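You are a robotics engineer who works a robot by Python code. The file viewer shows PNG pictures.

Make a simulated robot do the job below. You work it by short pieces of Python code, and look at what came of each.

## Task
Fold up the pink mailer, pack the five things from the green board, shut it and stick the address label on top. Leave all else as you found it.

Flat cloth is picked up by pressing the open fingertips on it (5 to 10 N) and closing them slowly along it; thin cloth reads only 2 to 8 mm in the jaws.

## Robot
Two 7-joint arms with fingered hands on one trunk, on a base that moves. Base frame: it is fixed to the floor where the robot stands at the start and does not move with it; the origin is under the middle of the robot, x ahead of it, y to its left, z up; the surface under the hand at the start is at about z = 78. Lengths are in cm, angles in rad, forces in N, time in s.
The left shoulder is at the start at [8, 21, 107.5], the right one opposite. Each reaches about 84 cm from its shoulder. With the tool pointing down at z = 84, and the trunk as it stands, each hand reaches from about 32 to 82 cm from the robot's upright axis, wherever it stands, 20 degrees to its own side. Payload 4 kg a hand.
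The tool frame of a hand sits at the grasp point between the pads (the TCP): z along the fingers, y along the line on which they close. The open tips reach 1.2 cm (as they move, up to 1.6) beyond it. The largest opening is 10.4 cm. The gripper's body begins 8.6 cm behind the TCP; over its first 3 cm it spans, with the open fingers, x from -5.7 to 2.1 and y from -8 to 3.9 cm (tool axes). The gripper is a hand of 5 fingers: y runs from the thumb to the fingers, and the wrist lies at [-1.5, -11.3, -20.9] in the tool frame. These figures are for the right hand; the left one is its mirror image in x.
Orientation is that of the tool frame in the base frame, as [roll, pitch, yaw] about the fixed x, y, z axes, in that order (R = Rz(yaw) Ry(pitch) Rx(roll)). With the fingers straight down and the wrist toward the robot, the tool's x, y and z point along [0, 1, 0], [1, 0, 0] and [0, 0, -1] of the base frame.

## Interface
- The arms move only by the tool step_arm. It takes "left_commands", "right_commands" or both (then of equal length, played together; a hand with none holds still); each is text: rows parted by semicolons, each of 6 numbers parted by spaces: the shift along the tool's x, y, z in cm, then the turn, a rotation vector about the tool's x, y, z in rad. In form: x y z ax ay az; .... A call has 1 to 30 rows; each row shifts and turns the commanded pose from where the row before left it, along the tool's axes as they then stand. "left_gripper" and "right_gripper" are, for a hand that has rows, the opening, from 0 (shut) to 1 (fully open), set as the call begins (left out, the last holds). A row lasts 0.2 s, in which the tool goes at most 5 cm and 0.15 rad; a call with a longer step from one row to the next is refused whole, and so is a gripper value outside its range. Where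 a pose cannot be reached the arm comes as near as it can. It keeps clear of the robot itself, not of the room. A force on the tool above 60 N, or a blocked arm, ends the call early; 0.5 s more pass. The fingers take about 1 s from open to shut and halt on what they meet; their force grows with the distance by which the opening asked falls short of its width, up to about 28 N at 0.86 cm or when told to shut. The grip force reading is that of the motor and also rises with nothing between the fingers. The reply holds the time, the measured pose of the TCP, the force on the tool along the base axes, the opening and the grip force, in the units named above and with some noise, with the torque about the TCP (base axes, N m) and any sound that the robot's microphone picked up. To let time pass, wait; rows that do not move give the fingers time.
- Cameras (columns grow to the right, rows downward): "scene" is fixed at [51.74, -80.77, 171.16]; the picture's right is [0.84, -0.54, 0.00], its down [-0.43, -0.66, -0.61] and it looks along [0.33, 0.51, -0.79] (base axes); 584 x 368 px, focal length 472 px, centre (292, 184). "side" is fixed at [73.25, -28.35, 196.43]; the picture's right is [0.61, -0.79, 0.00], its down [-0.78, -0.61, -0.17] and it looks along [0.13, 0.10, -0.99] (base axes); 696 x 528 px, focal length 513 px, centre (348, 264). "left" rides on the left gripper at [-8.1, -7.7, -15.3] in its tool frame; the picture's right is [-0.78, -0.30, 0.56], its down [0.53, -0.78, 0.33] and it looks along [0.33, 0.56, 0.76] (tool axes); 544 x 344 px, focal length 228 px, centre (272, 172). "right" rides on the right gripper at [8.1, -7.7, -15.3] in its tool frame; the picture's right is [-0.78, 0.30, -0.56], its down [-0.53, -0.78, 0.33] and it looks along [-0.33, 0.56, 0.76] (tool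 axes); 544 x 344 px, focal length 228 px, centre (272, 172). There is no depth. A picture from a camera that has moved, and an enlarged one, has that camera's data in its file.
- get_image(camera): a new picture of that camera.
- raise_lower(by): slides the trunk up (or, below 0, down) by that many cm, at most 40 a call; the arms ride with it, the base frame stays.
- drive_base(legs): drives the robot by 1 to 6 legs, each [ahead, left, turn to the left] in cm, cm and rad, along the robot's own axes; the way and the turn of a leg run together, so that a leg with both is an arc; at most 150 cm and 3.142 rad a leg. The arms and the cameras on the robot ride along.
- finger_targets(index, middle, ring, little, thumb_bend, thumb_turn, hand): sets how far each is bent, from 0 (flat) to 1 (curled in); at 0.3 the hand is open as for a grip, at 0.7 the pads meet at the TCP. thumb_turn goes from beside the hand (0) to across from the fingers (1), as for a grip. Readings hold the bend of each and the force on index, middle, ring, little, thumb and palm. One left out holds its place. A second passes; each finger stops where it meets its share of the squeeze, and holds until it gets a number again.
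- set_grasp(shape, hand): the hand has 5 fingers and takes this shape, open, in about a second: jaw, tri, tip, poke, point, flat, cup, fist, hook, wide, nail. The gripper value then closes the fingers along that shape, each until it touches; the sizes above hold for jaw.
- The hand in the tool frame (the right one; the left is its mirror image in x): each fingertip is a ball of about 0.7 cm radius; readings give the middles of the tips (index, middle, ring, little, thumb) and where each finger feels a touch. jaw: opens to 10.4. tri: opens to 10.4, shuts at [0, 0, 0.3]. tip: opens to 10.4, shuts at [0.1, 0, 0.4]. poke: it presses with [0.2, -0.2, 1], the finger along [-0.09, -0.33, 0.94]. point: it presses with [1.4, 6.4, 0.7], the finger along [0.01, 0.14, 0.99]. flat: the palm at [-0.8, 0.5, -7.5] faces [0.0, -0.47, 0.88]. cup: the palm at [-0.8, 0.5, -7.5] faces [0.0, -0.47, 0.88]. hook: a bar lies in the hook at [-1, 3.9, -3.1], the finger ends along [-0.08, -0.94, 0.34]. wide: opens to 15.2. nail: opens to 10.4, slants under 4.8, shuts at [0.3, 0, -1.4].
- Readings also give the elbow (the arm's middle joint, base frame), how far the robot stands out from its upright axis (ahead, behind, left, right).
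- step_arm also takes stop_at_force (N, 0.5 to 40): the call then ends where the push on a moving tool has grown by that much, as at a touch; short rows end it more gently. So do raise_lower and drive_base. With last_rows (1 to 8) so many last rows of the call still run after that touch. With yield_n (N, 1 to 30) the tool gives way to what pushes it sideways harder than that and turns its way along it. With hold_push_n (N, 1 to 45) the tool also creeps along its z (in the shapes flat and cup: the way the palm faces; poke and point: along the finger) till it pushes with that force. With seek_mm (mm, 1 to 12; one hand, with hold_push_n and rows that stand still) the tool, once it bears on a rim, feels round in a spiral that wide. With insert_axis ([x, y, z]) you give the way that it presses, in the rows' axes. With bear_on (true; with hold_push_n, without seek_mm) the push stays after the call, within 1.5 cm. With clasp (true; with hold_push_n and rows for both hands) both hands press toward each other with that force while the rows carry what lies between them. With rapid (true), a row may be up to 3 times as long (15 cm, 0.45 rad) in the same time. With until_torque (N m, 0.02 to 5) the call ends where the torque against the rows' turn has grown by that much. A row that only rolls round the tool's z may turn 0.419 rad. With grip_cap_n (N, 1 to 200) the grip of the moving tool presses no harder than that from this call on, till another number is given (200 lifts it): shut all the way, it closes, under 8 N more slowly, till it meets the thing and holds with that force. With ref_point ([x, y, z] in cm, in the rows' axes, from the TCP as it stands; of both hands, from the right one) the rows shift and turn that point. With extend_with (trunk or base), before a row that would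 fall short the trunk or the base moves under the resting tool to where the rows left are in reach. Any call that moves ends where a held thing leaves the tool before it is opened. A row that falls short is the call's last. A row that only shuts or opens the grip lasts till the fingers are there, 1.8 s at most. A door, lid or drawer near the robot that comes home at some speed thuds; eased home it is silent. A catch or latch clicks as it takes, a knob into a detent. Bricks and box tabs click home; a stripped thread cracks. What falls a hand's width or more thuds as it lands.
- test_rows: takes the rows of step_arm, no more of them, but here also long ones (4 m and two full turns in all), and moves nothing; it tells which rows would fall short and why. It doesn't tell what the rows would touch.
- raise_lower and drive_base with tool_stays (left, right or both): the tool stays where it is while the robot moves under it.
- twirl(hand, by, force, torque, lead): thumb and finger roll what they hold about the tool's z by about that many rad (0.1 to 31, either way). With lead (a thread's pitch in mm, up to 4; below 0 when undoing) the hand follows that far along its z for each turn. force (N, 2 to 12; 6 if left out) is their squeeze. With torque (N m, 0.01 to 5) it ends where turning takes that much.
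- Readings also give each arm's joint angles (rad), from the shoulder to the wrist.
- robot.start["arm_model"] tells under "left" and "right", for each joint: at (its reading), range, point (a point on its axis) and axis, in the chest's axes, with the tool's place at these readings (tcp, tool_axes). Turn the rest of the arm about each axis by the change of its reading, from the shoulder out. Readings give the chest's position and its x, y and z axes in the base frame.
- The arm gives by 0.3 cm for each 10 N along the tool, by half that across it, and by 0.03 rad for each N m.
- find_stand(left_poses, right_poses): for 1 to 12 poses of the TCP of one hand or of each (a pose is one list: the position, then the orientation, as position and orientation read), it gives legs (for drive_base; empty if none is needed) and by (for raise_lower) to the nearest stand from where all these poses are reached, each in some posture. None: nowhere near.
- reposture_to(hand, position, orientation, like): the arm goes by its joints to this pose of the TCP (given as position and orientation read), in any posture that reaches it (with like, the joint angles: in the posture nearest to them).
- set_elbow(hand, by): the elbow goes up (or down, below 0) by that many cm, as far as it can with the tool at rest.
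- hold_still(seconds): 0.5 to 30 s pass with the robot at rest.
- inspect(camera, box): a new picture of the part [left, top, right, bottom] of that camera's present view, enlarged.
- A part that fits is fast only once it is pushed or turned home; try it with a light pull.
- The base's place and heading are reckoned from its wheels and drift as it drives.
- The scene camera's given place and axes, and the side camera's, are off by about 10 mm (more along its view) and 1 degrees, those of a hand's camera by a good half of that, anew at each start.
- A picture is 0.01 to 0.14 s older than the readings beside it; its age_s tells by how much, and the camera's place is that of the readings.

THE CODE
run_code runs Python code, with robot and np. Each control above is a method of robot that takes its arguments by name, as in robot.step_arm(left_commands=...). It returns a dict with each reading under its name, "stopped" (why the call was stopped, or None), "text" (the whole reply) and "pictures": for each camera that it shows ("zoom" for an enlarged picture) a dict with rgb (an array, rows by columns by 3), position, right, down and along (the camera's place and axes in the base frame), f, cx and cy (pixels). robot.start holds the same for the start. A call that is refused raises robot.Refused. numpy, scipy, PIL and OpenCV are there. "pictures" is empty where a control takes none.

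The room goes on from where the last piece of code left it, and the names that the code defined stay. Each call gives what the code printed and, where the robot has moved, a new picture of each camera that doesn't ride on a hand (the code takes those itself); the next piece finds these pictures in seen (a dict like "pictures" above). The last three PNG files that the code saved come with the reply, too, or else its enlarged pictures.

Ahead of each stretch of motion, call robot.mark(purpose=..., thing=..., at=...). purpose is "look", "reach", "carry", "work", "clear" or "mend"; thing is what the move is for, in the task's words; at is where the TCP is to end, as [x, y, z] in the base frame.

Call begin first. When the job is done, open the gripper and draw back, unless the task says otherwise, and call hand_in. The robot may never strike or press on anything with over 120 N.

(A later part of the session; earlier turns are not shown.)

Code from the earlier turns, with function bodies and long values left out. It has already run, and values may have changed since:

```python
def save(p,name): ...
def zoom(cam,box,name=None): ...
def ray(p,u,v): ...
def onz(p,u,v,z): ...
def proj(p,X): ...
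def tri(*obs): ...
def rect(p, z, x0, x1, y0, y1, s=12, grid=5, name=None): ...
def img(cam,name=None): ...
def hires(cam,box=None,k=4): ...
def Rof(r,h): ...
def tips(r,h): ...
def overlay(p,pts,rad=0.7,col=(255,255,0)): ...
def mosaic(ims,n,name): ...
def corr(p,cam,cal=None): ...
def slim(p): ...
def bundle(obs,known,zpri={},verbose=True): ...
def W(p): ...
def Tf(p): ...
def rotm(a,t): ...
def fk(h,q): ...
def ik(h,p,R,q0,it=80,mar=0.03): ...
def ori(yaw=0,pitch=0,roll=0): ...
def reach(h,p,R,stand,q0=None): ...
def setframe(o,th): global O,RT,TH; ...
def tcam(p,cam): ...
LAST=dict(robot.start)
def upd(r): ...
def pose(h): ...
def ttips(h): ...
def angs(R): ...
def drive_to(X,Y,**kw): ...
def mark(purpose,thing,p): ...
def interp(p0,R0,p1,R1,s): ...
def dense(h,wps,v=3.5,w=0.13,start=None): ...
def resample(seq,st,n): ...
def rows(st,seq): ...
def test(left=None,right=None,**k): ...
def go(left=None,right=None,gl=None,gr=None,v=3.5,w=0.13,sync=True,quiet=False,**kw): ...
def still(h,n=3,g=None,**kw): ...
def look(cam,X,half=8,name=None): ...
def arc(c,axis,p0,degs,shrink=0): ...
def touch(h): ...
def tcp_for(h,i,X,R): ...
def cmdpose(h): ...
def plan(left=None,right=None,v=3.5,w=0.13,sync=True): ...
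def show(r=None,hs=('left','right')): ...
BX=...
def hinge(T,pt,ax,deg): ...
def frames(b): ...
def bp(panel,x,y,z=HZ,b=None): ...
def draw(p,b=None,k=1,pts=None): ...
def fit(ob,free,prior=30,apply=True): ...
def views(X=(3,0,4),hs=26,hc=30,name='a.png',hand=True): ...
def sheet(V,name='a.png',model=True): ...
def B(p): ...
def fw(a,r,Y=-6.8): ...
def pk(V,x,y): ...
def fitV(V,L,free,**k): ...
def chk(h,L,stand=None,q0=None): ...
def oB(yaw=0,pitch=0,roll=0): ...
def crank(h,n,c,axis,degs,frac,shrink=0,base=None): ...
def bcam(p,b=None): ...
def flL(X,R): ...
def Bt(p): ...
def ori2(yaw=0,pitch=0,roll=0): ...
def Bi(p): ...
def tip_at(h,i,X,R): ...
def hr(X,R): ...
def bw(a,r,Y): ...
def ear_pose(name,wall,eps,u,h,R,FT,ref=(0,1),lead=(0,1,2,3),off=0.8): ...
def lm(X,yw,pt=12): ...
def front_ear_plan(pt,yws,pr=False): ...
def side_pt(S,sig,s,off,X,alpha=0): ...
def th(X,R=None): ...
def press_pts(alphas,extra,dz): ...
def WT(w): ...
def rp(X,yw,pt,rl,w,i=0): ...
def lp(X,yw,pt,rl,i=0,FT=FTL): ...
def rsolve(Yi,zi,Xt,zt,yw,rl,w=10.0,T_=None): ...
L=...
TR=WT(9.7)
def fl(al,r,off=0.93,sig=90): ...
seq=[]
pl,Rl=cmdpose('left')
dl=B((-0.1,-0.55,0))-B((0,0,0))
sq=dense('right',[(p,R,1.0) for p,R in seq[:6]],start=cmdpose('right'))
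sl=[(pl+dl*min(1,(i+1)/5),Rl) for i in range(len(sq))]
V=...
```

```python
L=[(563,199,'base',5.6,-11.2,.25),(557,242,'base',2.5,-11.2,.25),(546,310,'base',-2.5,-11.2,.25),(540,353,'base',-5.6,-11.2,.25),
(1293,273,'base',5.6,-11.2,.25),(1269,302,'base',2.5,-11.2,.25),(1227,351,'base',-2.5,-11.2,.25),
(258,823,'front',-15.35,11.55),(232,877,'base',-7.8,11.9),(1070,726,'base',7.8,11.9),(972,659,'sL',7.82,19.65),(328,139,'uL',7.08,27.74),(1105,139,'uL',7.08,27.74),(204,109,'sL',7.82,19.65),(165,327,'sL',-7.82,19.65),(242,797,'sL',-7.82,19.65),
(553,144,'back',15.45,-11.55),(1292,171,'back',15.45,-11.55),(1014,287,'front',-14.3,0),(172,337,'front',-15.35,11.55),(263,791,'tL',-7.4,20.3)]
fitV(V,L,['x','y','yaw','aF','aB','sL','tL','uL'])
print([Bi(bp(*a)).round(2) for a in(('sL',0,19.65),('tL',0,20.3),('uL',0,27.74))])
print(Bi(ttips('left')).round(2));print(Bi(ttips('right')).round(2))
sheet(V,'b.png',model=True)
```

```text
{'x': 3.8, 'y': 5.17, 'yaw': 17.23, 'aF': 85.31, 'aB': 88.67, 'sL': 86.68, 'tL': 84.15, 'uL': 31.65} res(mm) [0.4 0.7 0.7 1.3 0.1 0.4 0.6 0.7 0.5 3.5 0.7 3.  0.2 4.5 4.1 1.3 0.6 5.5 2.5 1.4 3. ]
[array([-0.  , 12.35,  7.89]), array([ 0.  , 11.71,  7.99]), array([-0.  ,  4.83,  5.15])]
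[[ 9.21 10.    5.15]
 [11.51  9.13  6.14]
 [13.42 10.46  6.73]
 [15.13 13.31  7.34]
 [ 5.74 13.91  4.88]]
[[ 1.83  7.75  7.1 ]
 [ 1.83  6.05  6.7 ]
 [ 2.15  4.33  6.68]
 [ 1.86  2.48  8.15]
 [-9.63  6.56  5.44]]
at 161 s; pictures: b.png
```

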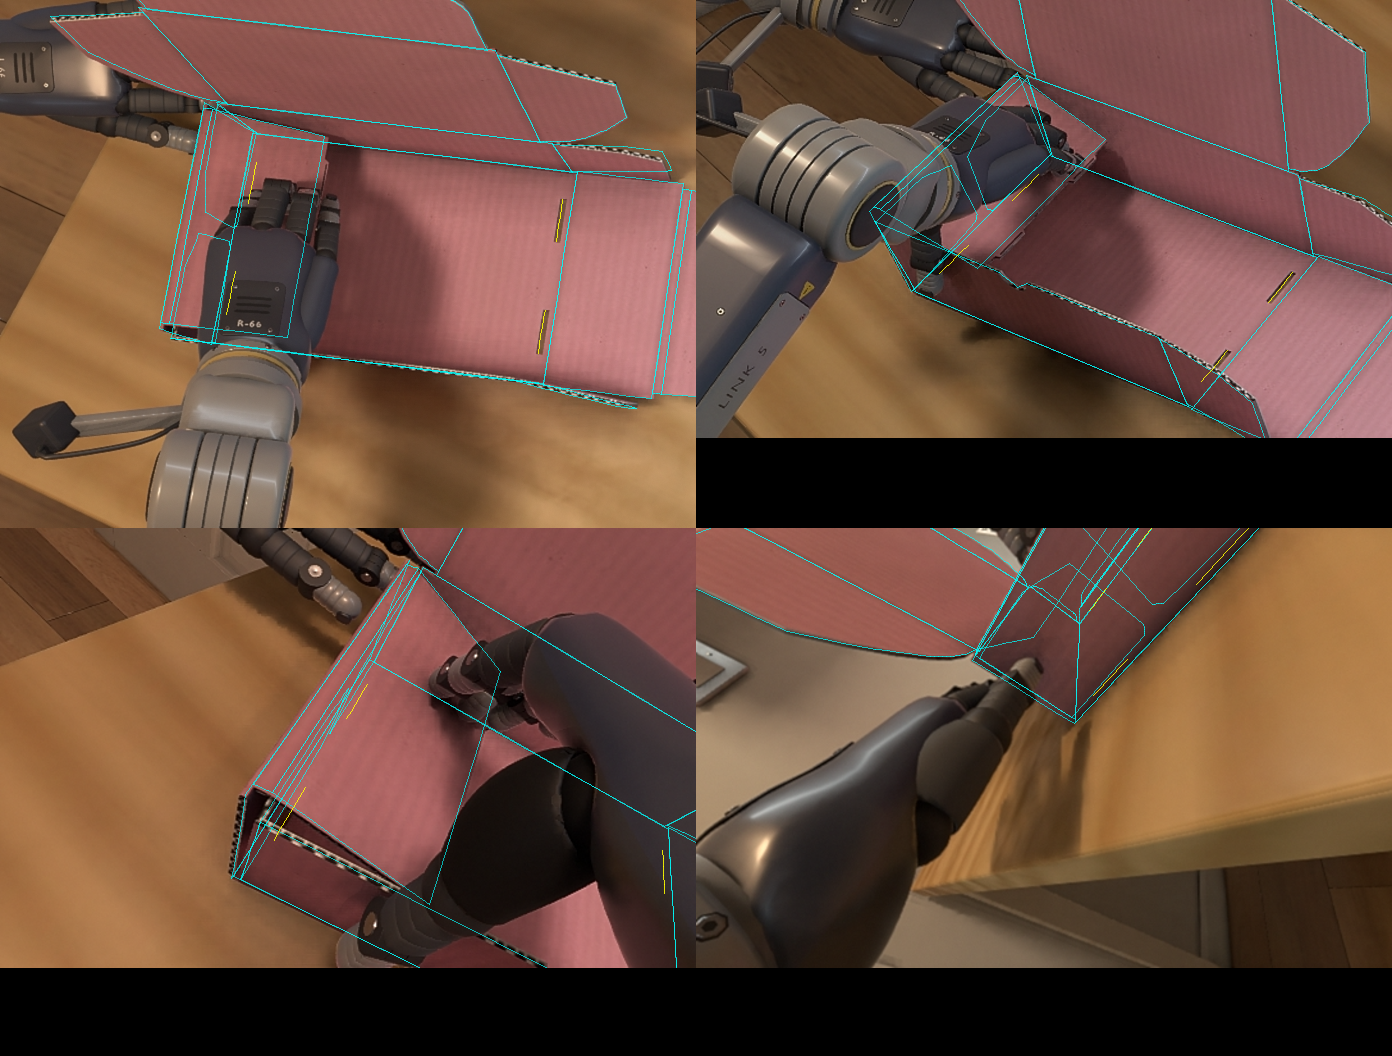

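```python
def fl(al,r,off=0.93,sig=90,t=85):
    s=np.radians(sig);h=np.array([11.9,0.15])+7.75*np.array([np.cos(s),np.sin(s)])+0.65*np.array([np.cos(s+np.radians(t)),np.sin(s+np.radians(t))])
    a=np.radians(al);return h+r*np.array([-np.sin(a),np.cos(a)])+off*np.array([np.cos(a),np.sin(a)])
TR=np.array(LAST['right_fingertips']);TR[0]=[0.65,5.65,0.38]
seq=[]
for al,ri,yw,rl,s,xc in[(122,4.3,6,14,2.2,-8.25),(134,4.6,6,16,2.4,-8.2),(146,4.8,6,18,2.6,-8.15),(158,4.9,6,20,2.8,-8.15),(168,4.9,6,21,3.0,-8.15),(176,4.9,6,22,3.0,-8.15),(183,4.9,6,22,3.0,-8.15)]:
    T_=TR.copy();T_[4]=[0,-4.9+0.31*s,0.24-s];m=fl(al,ri);p,R,pt,Q=rsolve(m[0],m[1],xc,7.8,yw,rl,T_=T_);seq.append((p,R));print(al,round(pt),m.round(1),Q.round(1).tolist())
pl,Rl=cmdpose('left');dl=B((0,-1.1,0))-B((0,0,0))
sq=dense('right',[(p,R,0.7) for p,R in seq],start=cmdpose('right'))
sl=[(pl+dl*min(1,(i+1)/4),Rl) for i in range(len(sq))]
test(left=sl,right=sq)
mark('work','pink mailer: left inner wall',seq[-1][0])
r=go(left=sl,right=sq,v=5,w=0.15,stop_at_force=12)
print(Bi(ttips('left')).round(2));print(Bi(ttips('right')).round(2))
BX.update(tL=88,uL=90,aF=87,sL=90)
V={'side':look('side',B((0,0,4)),24),'scene':look('scene',B((0,2,5)),24),'right':look('right',B((-3,9,5)),14),'left':look('left',B((3,12,6)),18)}
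sheet(V,'b.png',model=True);sheet(V,'a.png',model=False)
```

```text
122 5 [7.1 6.5] [[1.6, 7.1, 6.5], [1.7, 5.4, 6.0], [2.1, 3.7, 5.9], [1.9, 1.8, 7.4], [-8.2, 5.1, 7.8]]
134 -1 [7.3 5.4] [[1.4, 7.3, 5.4], [1.5, 5.6, 4.9], [1.9, 3.9, 4.8], [1.9, 2.0, 6.2], [-8.2, 4.9, 7.8]]
146 -6 [7.8 4.5] [[1.0, 7.8, 4.5], [1.1, 6.1, 3.9], [1.5, 4.4, 3.7], [1.8, 2.5, 5.1], [-8.2, 5.1, 7.8]]
158 -10 [8.6 3.8] [[0.6, 8.6, 3.8], [0.7, 6.9, 3.2], [1.1, 5.2, 2.8], [1.5, 3.2, 4.1], [-8.2, 5.5, 7.8]]
168 -12 [9.3 3.4] [[0.3, 9.3, 3.4], [0.4, 7.6, 2.7], [0.9, 6.0, 2.4], [1.3, 4.0, 3.6], [-8.2, 6.0, 7.8]]
176 -13 [10.   3.1] [[0.2, 10.0, 3.1], [0.2, 8.3, 2.5], [0.7, 6.7, 2.1], [1.2, 4.7, 3.3], [-8.2, 6.5, 7.8]]
183 -14 [10.6  3. ] [[0.1, 10.6, 3.0], [0.1, 8.9, 2.4], [0.6, 7.3, 2.0], [1.1, 5.3, 3.2], [-8.2, 7.1, 7.8]]
every row is in reach
left fingertips at the last pose, as now bent (base frame): [[72.5, 24.3, 83.1], [75.0, 24.8, 84.1], [76.0, 26.9, 84.7], [76.0, 30.2, 85.3], [67.6, 26.1, 82.9]]
right fingertips at the last pose, as now bent (base frame): [[63.8, 21.0, 81.0], [64.6, 19.7, 80.2], [65.8, 18.5, 79.9], [67.3, 17.0, 81.1], [55.7, 13.1, 83.6]]
left t=163.7 [ 9.5  24.47 -0.5 ] ypr [-72.2  27.4  17.1] F [-1.7  6.1  0.9] w 0.0 ff [0.0, 0.1, 0.0, 0.1, 6.1, 0.0] elb [-30.  46.  20.] touch [(4, array([ 5.22, 18.81,  5.07]))]
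right t=163.7 [-3.55 11.72  4.47] ypr [ 27.9 -12.8  22.7] F [ 3.1 -5.3  4.2] w 8.92 ff [7.2, 0.1, 0.0, 0.0, 1.7, 0.0] elb [-35.   3.  18.] touch [(0, array([ 0.76, 15.11,  2.6 ])), (4, array([-6.5 ,  8.88,  7.78]))]
[[ 9.51  9.2   5.15]
 [11.74  8.31  6.26]
 [13.66  9.65  6.85]
 [15.37 12.49  7.43]
 [ 5.76 13.24  4.99]]
[[ -0.34   9.93   3.2 ]
 [  0.38   8.53   2.4 ]
 [  0.67   6.85   2.07]
 [  1.13   4.86   3.28]
 [-10.48   7.63   5.49]]
at 164 s; pictures: scene, side, b.png, a.png
```

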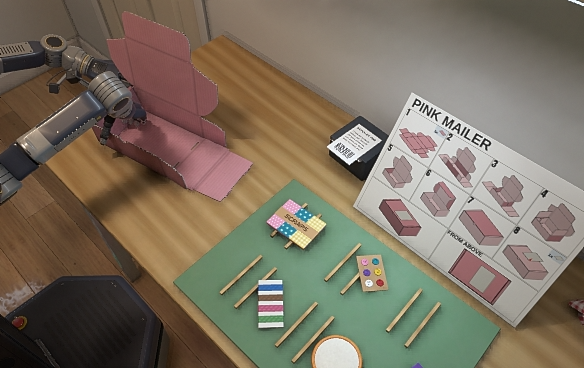

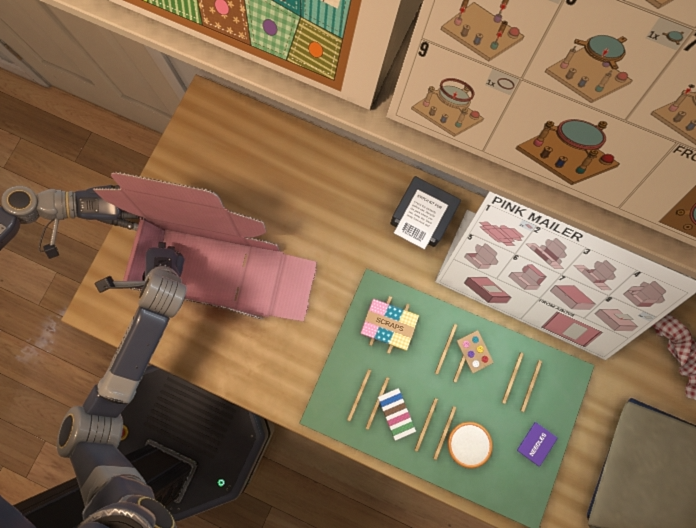

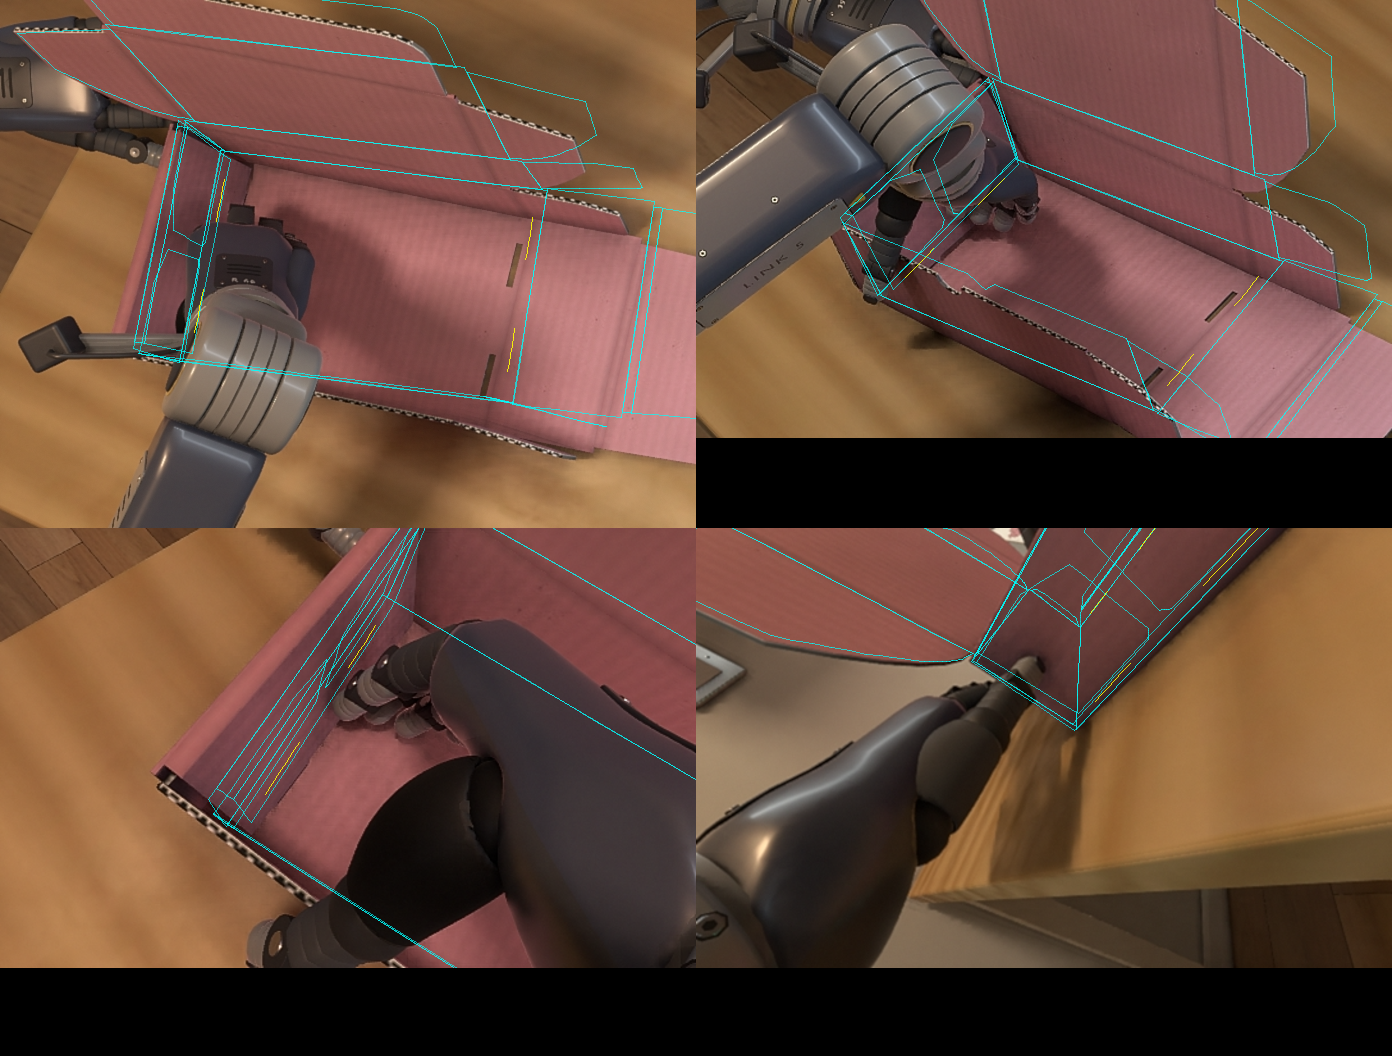

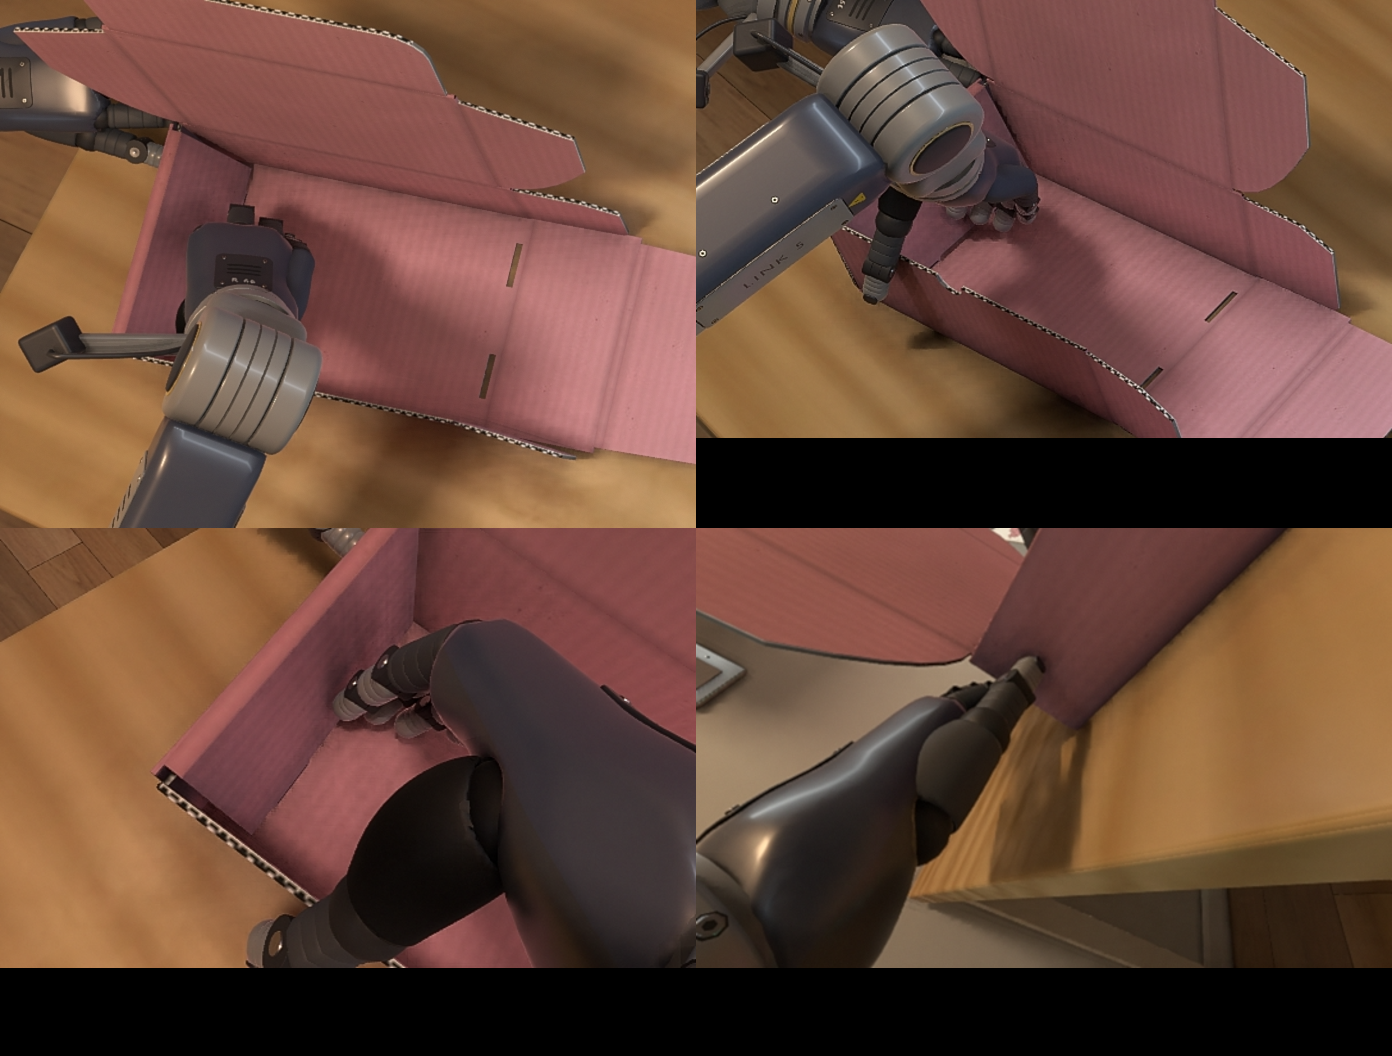

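```python
BX.update(tL=100,uL=62)
L=[(519,243,'base',5.6,-11.2,.25),(510,287,'base',2.5,-11.2,.25),(492,355,'base',-2.5,-11.2,.25),(483,398,'base',-5.6,-11.2,.25),
(1235,293,'base',5.6,-11.2,.25),(1207,320,'base',2.5,-11.2,.25),(1160,368,'base',-2.5,-11.2,.25),
(160,789,'front',-15.35,11.55),(1075,729,'base',7.8,11.9),(971,661,'sL',7.82,19.65),(252,165,'uL',7.08,27.74),(170,124,'sL',7.82,19.65),(153,773,'sL',-7.82,19.65),(166,766,'tL',-7.4,20.3),(414,621,'uL',7.08,27.74),(256,836,'uL',-7.08,27.74),
(512,189,'back',15.45,-11.55),(1240,195,'back',15.45,-11.55),(951,291,'front',-14.3,0),(832,228,'front',-15.35,11.55)]
fitV(V,L,['x','y','yaw','aF','aB','sL','tL','uL'])
print([Bi(bp(*a)).round(2) for a in(('sL',0,19.65),('tL',0,20.3),('uL',0,27.74))])
print(Bi(ttips('left')).round(2));print(Bi(ttips('right')).round(2))
sheet(V,'b.png',model=True)
V2={'r':look('right',B((-6,10.5,4)),7),'s':look('scene',B((-1,9.5,1)),6),'d':look('side',B((6,10.5,3)),6),'l':look('left',B((6,12,3)),9)};sheet(V2,'a.png',model=False)
```

```text
{'x': 2.37, 'y': 5.84, 'yaw': 12.68, 'aF': 86.96, 'aB': 87.83, 'sL': 88.0, 'tL': 67.22, 'uL': 93.3} res(mm) [ 1.1  0.9  0.1  1.   0.2  1.   0.6  1.6  2.1  1.5  3.1  1.4  0.4  3.7  2.   0.1  1.1  1.9  2.  10.7]
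[array([-0.  , 12.17,  7.9 ]), array([-0.  , 11.58,  8.17]), array([-0.  ,  8.86,  1.24])]
[[10.01  8.96  5.15]
 [12.3   8.25  6.26]
 [14.1   9.73  6.85]
 [15.58 12.71  7.43]
 [ 5.95 12.69  4.99]]
[[ 0.13  8.91  3.2 ]
 [ 0.95  7.57  2.4 ]
 [ 1.38  5.92  2.07]
 [ 2.    3.97  3.28]
 [-9.8   5.81  5.49]]
at 164 s; pictures: b.png, a.png
```

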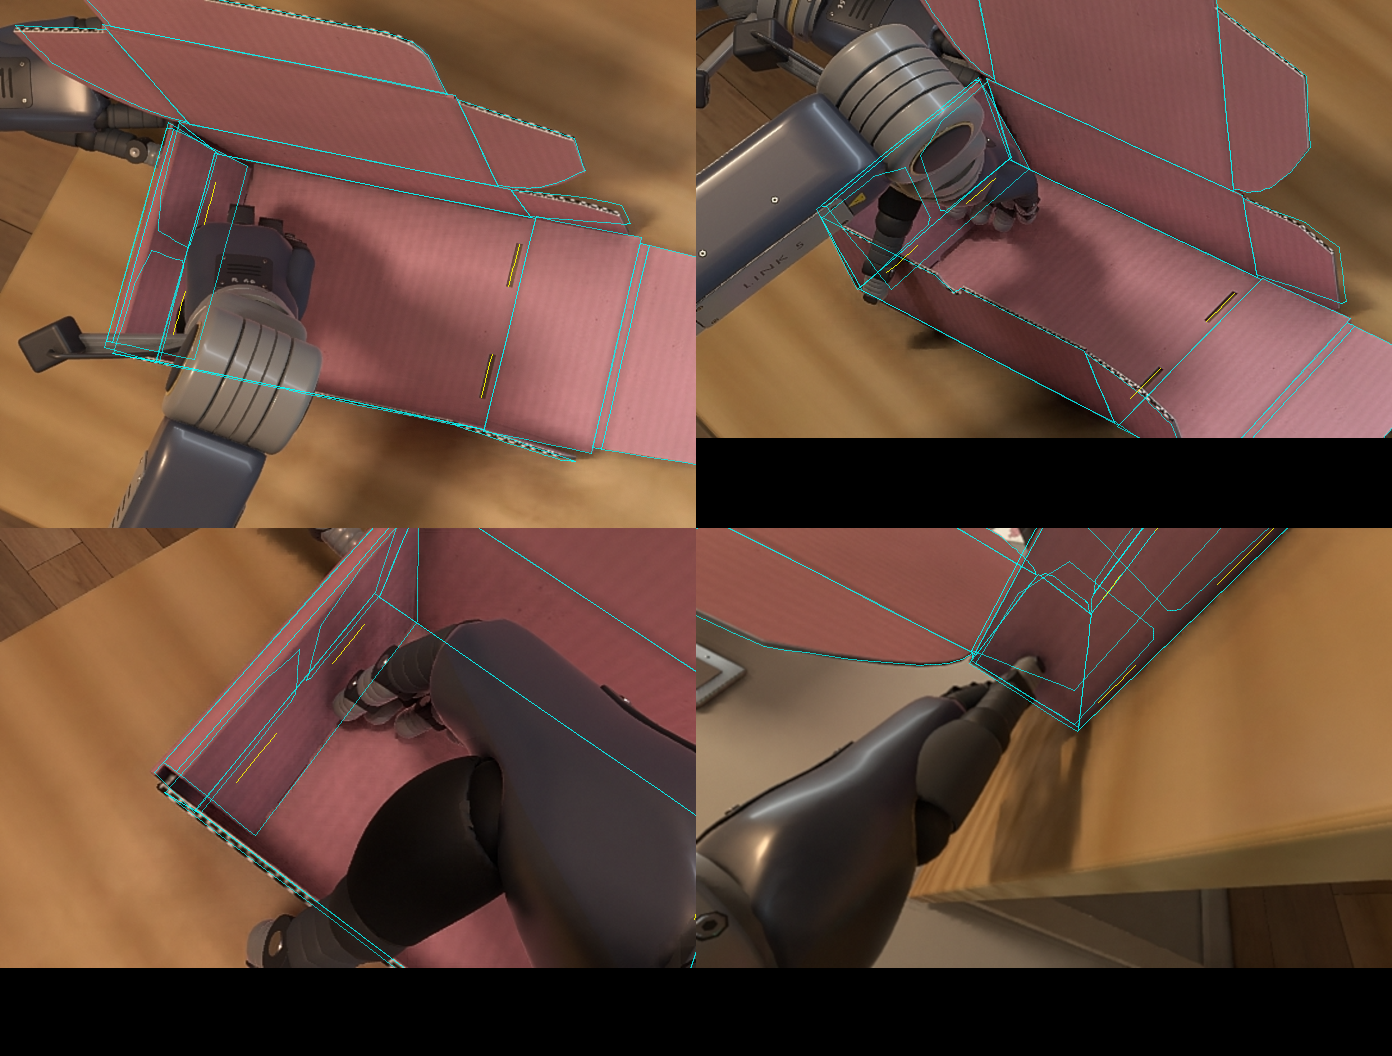

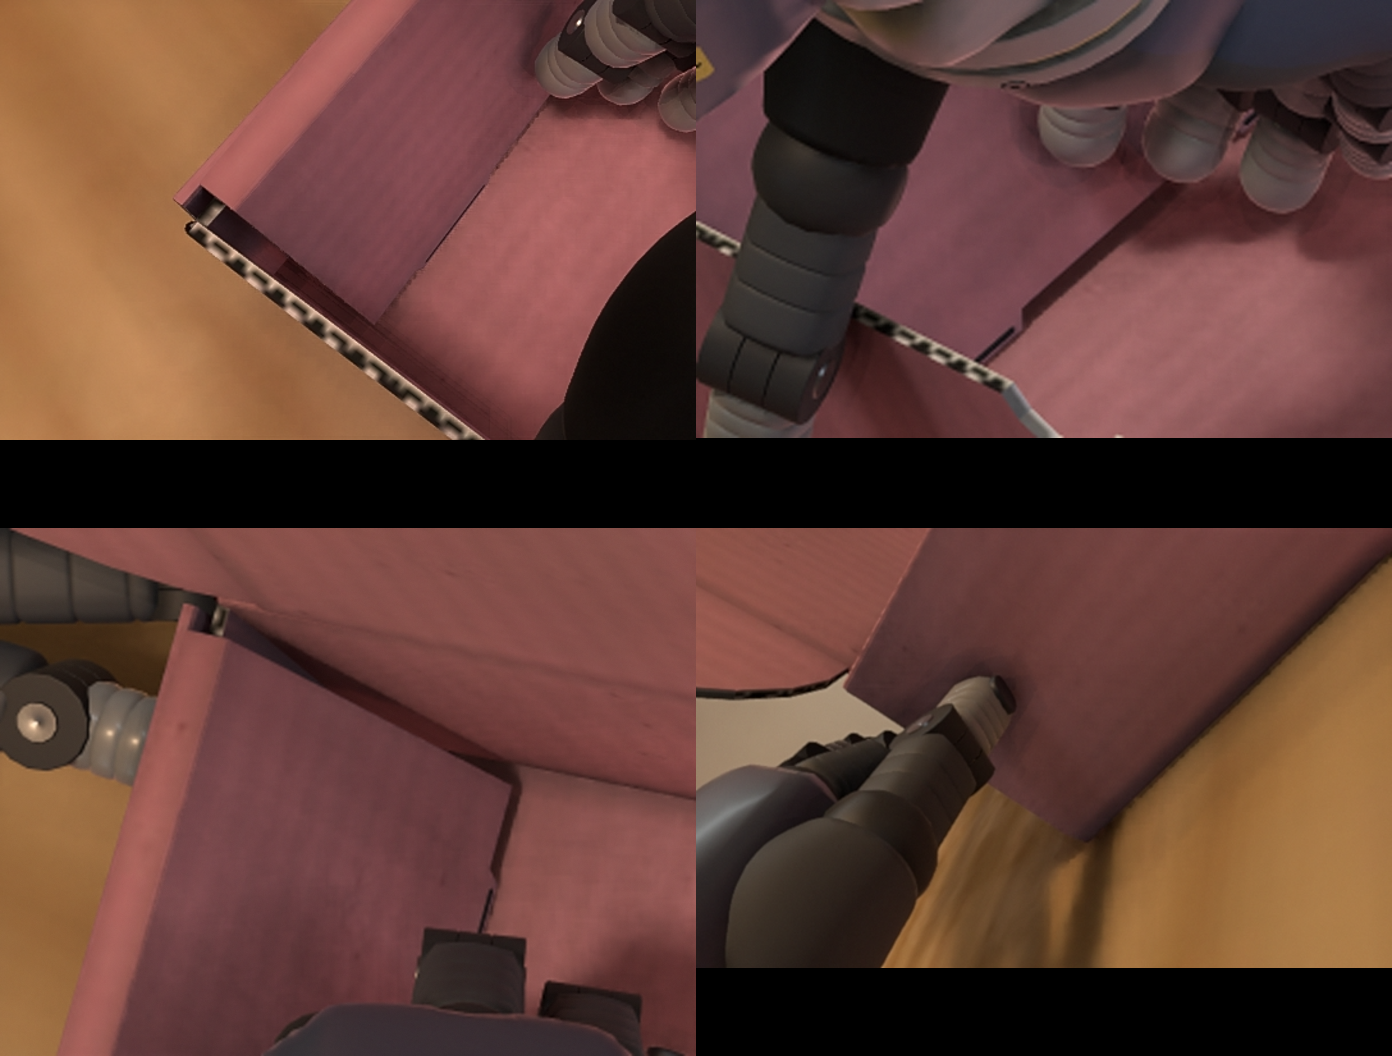

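```python
def dB(v): return B(v)-B((0,0,0))
pl,Rl=cmdpose('left');pr,Rr=cmdpose('right')
mark('work','pink mailer: left inner wall',pr+dB((0.9,1.7,-0.3)))
n=6
sq=[(pr+dB((0.9*min(1,(i+1)/3),1.8*(i+1)/n,-0.35*min(1,(i+1)/2))),Rr) for i in range(n)]
sl=[(pl+dB((-0.55,-0.1,0))*min(1,(i+1)/2),Rl) for i in range(n)]
r=go(left=sl,right=sq,v=5,w=0.15,stop_at_force=14)
print(Bi(ttips('left')).round(2));print(Bi(ttips('right')).round(2))
V={'side':look('side',B((0,0,4)),24),'scene':look('scene',B((0,2,5)),24),'right':look('right',B((-3,9,5)),14),'left':look('left',B((3,12,6)),18)}
sheet(V,'b.png',model=True)
V2={'r':look('right',B((-6,10.5,4)),7),'s':look('scene',B((-1,9.5,1)),6),'d':look('side',B((6,10.5,3)),6),'l':look('left',B((6,12,3)),9)};sheet(V2,'a.png',model=False)
```

```text
STOPPED: stopped in row 4 (right hand): the force on the tool changed by as much as was asked; the commanded pose now lies on the row's line, as far along as the tool got
  > stopped in row 4 (right hand): the force on the tool changed by as much as was asked; the commanded pose now lies on the row's line, as far along as the tool got
left t=165.1 [ 9.24 24.79 -0.56] ypr [-72.2  27.5  17.2] F [ 0.7  4.5 -1.8] w 0.0 ff [1.8, 0.0, 0.0, 0.0, 3.4, 0.0] elb [-30.  46.  20.] touch [(0, array([ 7.9 , 19.16,  5.99])), (4, array([ 5.06, 19.11,  5.28]))]
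right t=165.1 [-3.22 12.04  4.43] ypr [ 26.5 -12.9  22. ] F [-1.8 -4.9  4.1] w 9.17 ff [6.2, 0.0, 0.0, 0.1, 3.4, 0.0] elb [-34.   3.  18.] touch [(0, array([ 0.24, 15.59,  2.69])), (4, array([-6.13,  9.46,  7.89]))]
[[ 9.81  9.24  5.37]
 [12.12  8.62  6.21]
 [13.92 10.11  6.8 ]
 [15.4  13.08  7.38]
 [ 6.15 12.97  5.25]]
[[-0.18  9.27  3.17]
 [ 1.35  7.67  2.36]
 [ 1.74  6.01  2.05]
 [ 2.32  4.06  3.28]
 [-9.41  6.16  5.56]]
at 167 s; pictures: scene, side, b.png, a.png
```

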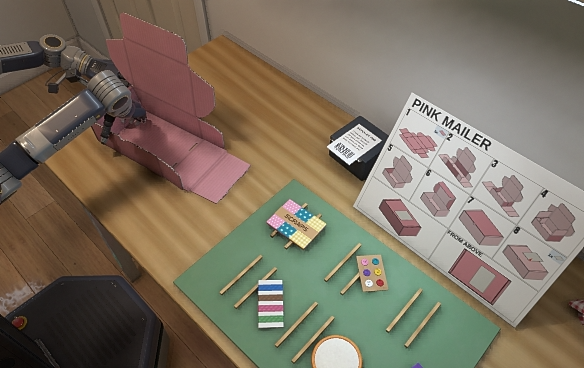

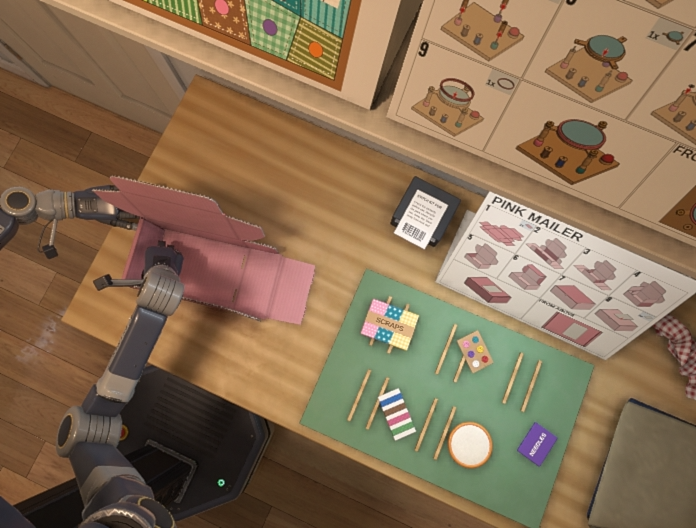

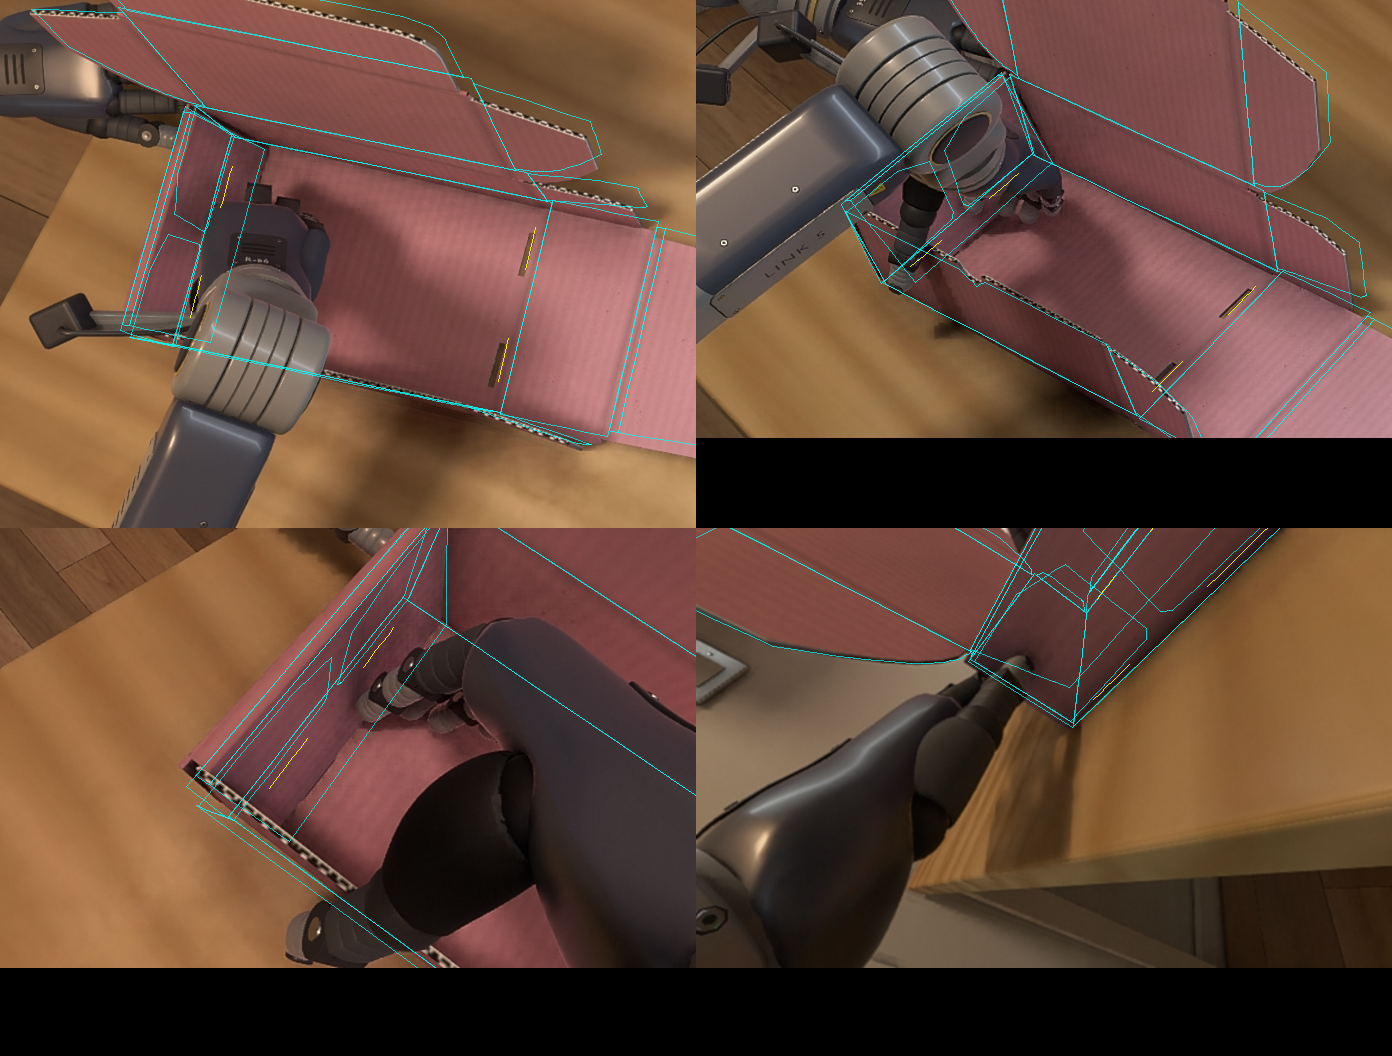

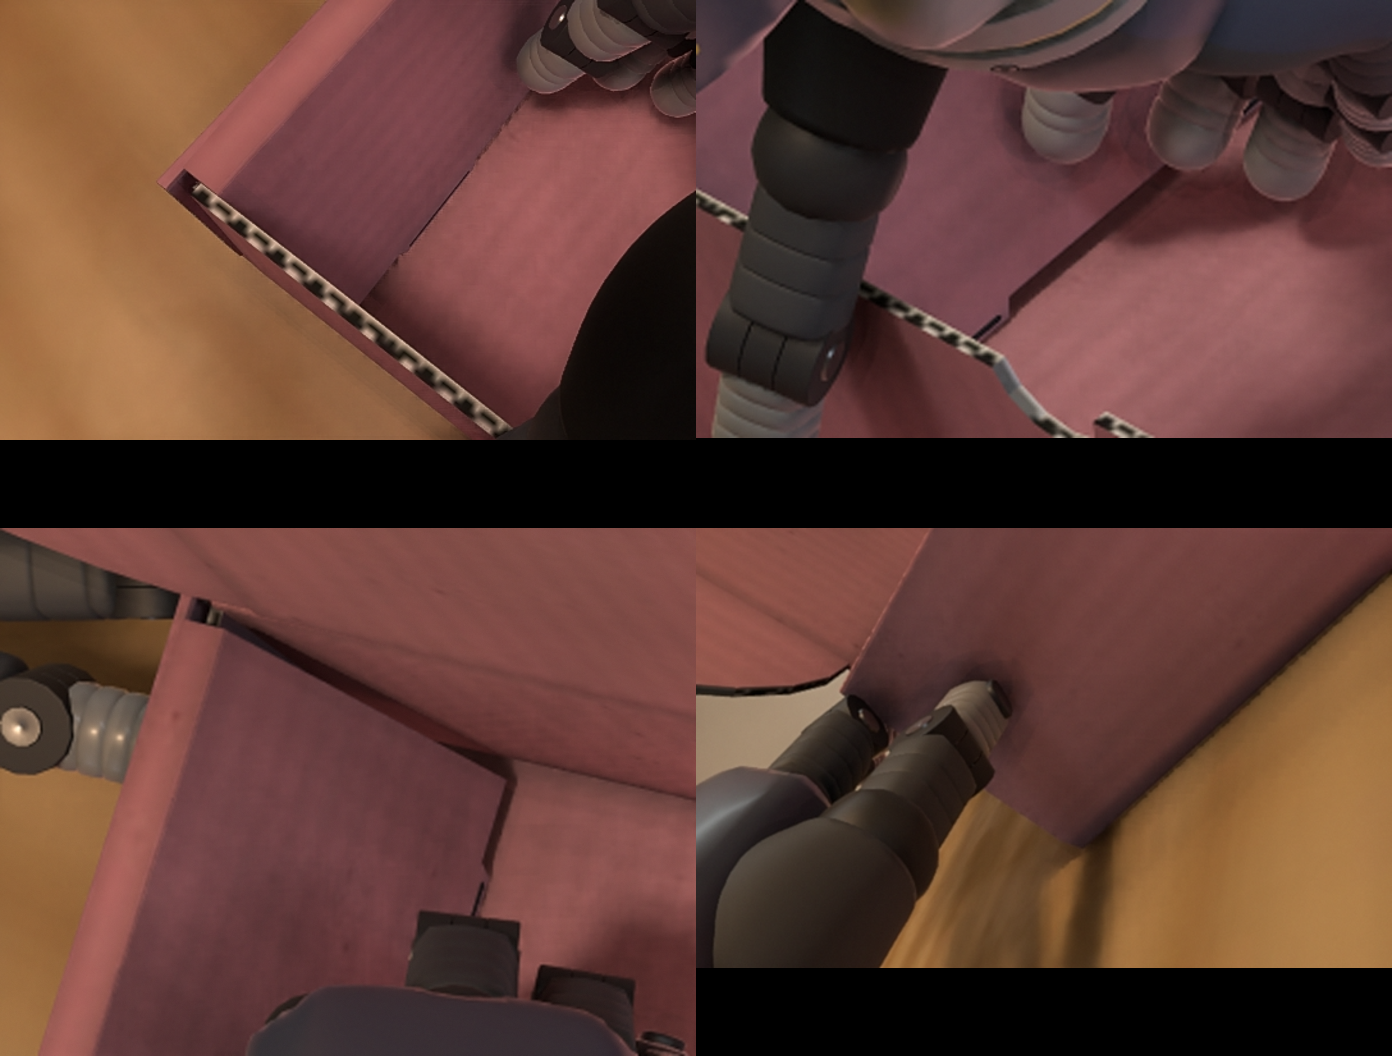

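```python
V2={'r':look('right',B((-7.4,11.5,7.6)),2.2),'r2':look('right',B((-4.5,9,0.5)),4),'s':look('scene',B((-3,9,0.5)),3),'d':look('side',B((6,9.3,0.5)),3)};sheet(V2,'a.png',model=False)
V3={'d':look('side',B((7.4,11.5,7.8)),3),'l':look('left',B((7.6,11.8,7.8)),3),'s':look('scene',B((7.4,11.5,7.8)),4),'r':look('right',B((7,10,2)),6)};sheet(V3,'b.png',model=False)
```

```text
at 170 s; pictures: a.png, b.png
```

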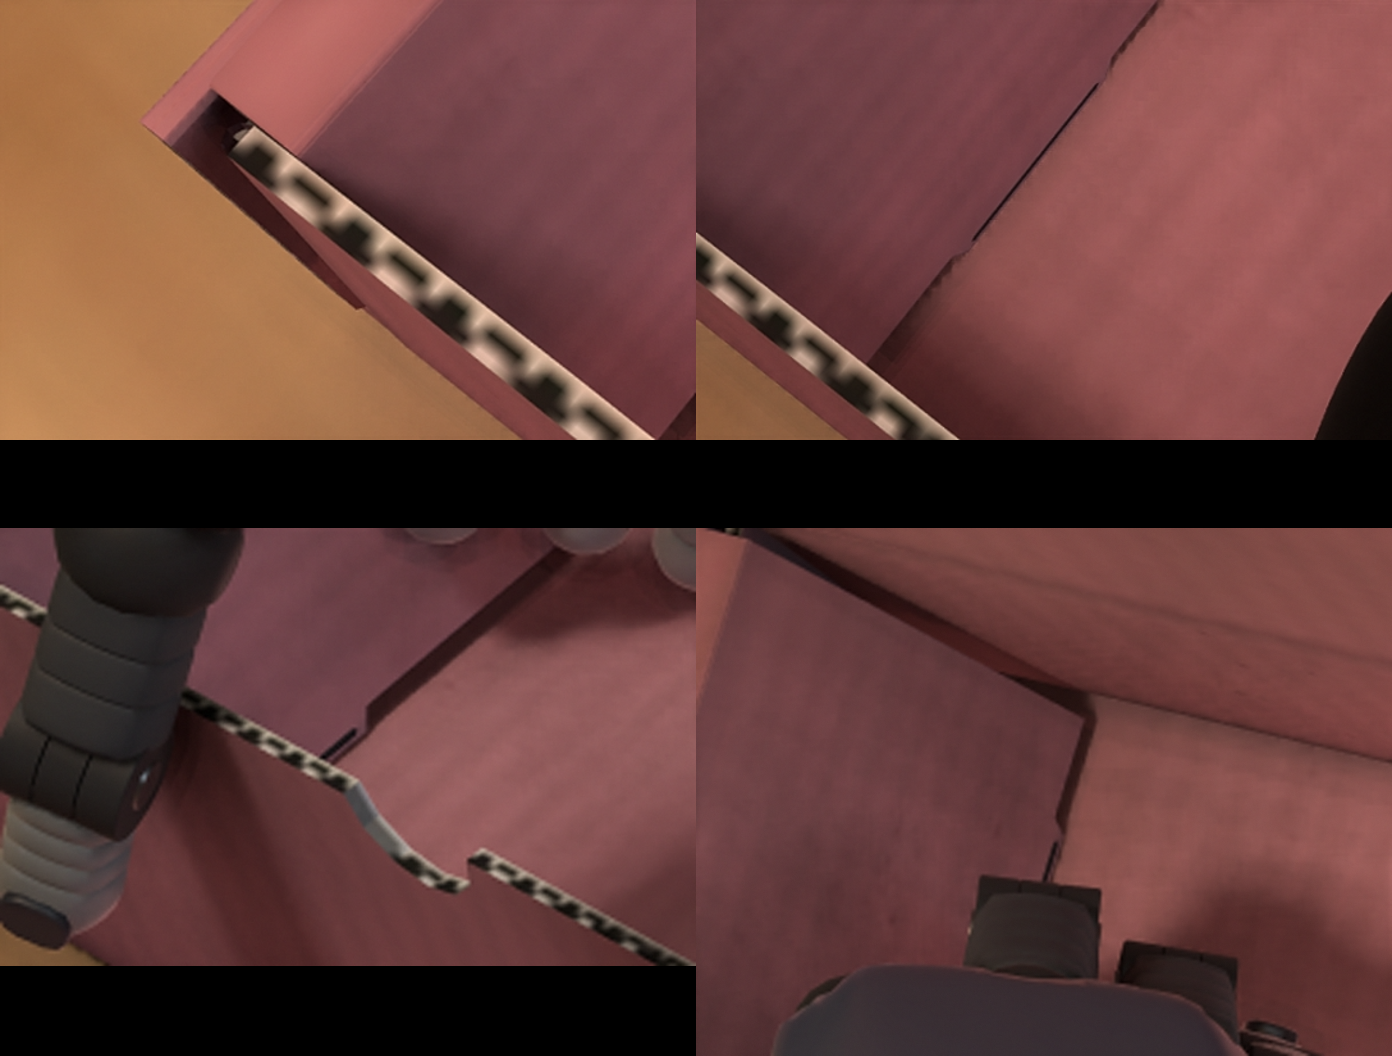

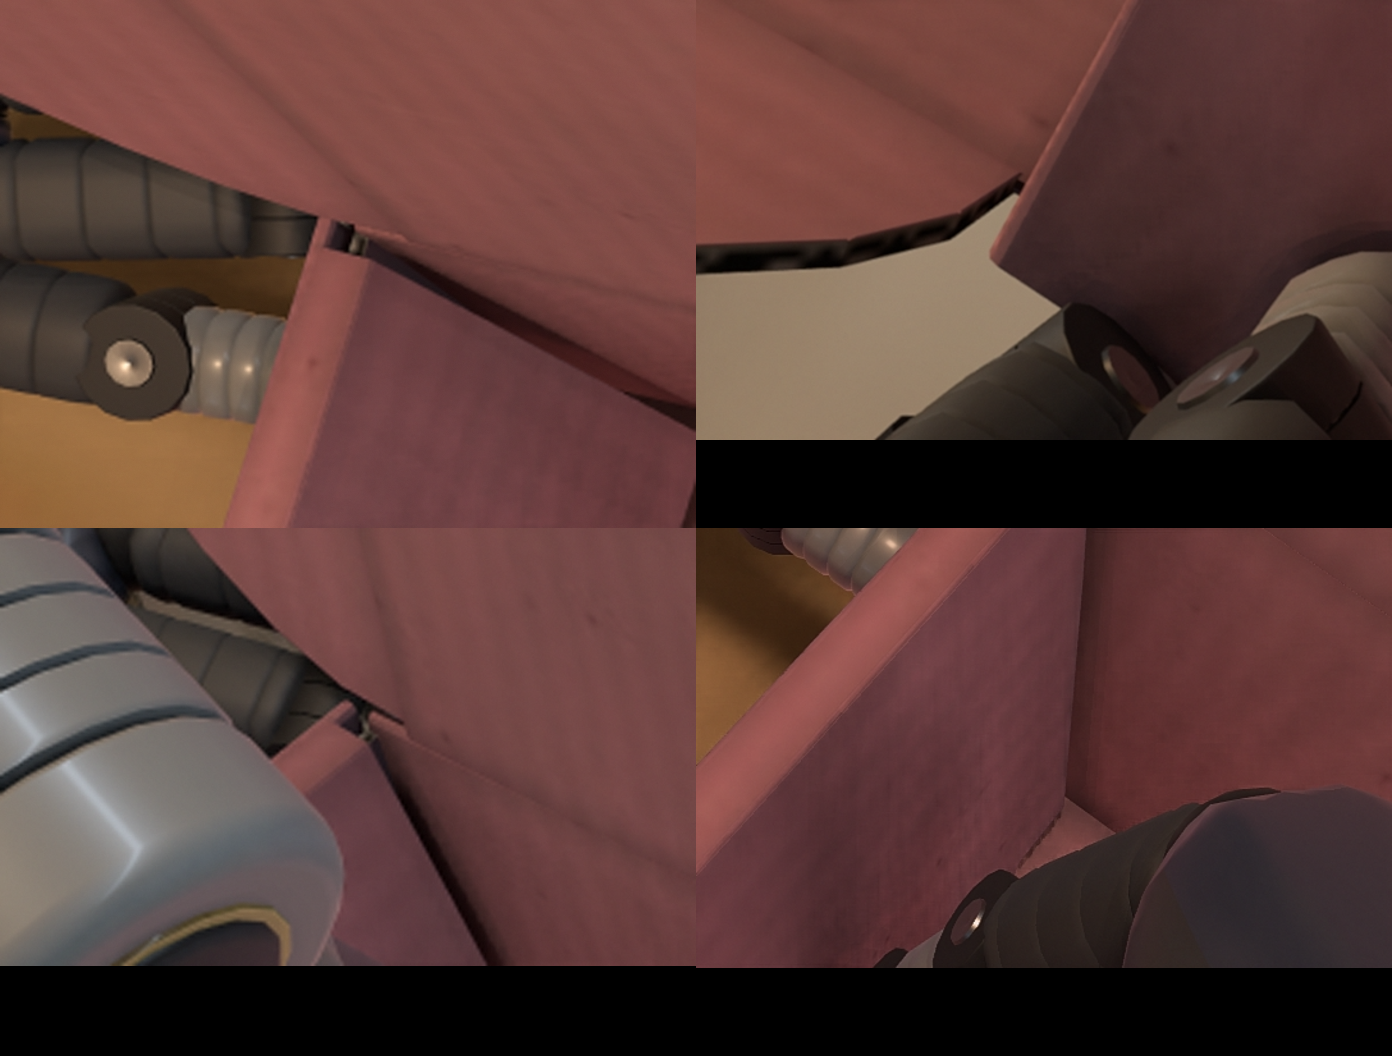

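```python
def T2(*a): 
    X,e=tri(*[(p,uv[0],uv[1]) for p,uv in a]);return Bi(X).round(2),np.round(e,1)
print('tab root',T2(pk(V2,366,708),pk(V2,1112,55)))
print('tab tip',T2(pk(V2,362,735),pk(V2,1106,82)))
print('back foot corner',T2(pk(V2,1083,716),pk(V3,1063,808)))
print('strip back end inner',T2(pk(V3,373,261),pk(V3,368,745)))
print('strip back end outer',T2(pk(V3,326,247),pk(V3,333,722)))
print('outer wall back top',T2(pk(V3,318,216),pk(V3,345,701),pk(V3,992,258)))
for x,y in((143,122),(215,92),(300,153),(233,148),(250,127),(868,368),(360,308)):
    p,uv=pk(V2,x,y);o,d=ray(p,*uv);o=Bi(o);d=Bi(B((0,0,0))+d)
    print((x,y),[ (o+d*(X-o[0])/d[0]).round(2) for X in(-7.82,-7.4,-7.08)])
```

```text
tab root (array([-2.32,  9.52,  0.2 ]), array([3.5, 3.8]))
tab tip (array([-2.6 ,  9.4 , -0.02]), array([2.5, 2.7]))
back foot corner (array([7.35, 9.16, 0.23]), array([5.1, 3.1]))
strip back end inner (array([ 7.5 , 11.19,  7.87]), array([1.4, 1.2]))
strip back end outer (array([ 7.54, 11.85,  7.98]), array([1.9, 1.6]))
outer wall back top (array([ 7.98, 12.08,  7.97]), array([1.8, 1.8, 4.9]))
(143, 122) [array([-7.82, 11.41, 12.24]), array([-7.4 , 15.64, -0.83]), array([ -7.08,  18.87, -10.79])]
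(215, 92) [array([-7.82,  9.75, 17.08]), array([-7.4 , 11.98,  9.88]), array([-7.08, 13.68,  4.39])]
(300, 153) [array([-7.82,  9.48, 17.14]), array([-7.4 , 11.37, 10.01]), array([-7.08, 12.82,  4.58])]
(233, 148) [array([-7.82, 10.14, 15.3 ]), array([-7.4 , 12.84,  5.94]), array([-7.08, 14.9 , -1.19])]
(250, 127) [array([-7.82,  9.72, 16.77]), array([-7.4 , 11.91,  9.2 ]), array([-7.08, 13.58,  3.42])]
(868, 368) [array([-7.82,  8.42, 16.34]), array([-7.4 ,  9.02,  8.27]), array([-7.08,  9.49,  2.11])]
(360, 308) [array([-7.82, 10.83,  8.87]), array([-7.4 , 14.36, -8.29]), array([ -7.08,  17.05, -21.36])]
at 170 s; pictures: none, as the robot has not moved
```

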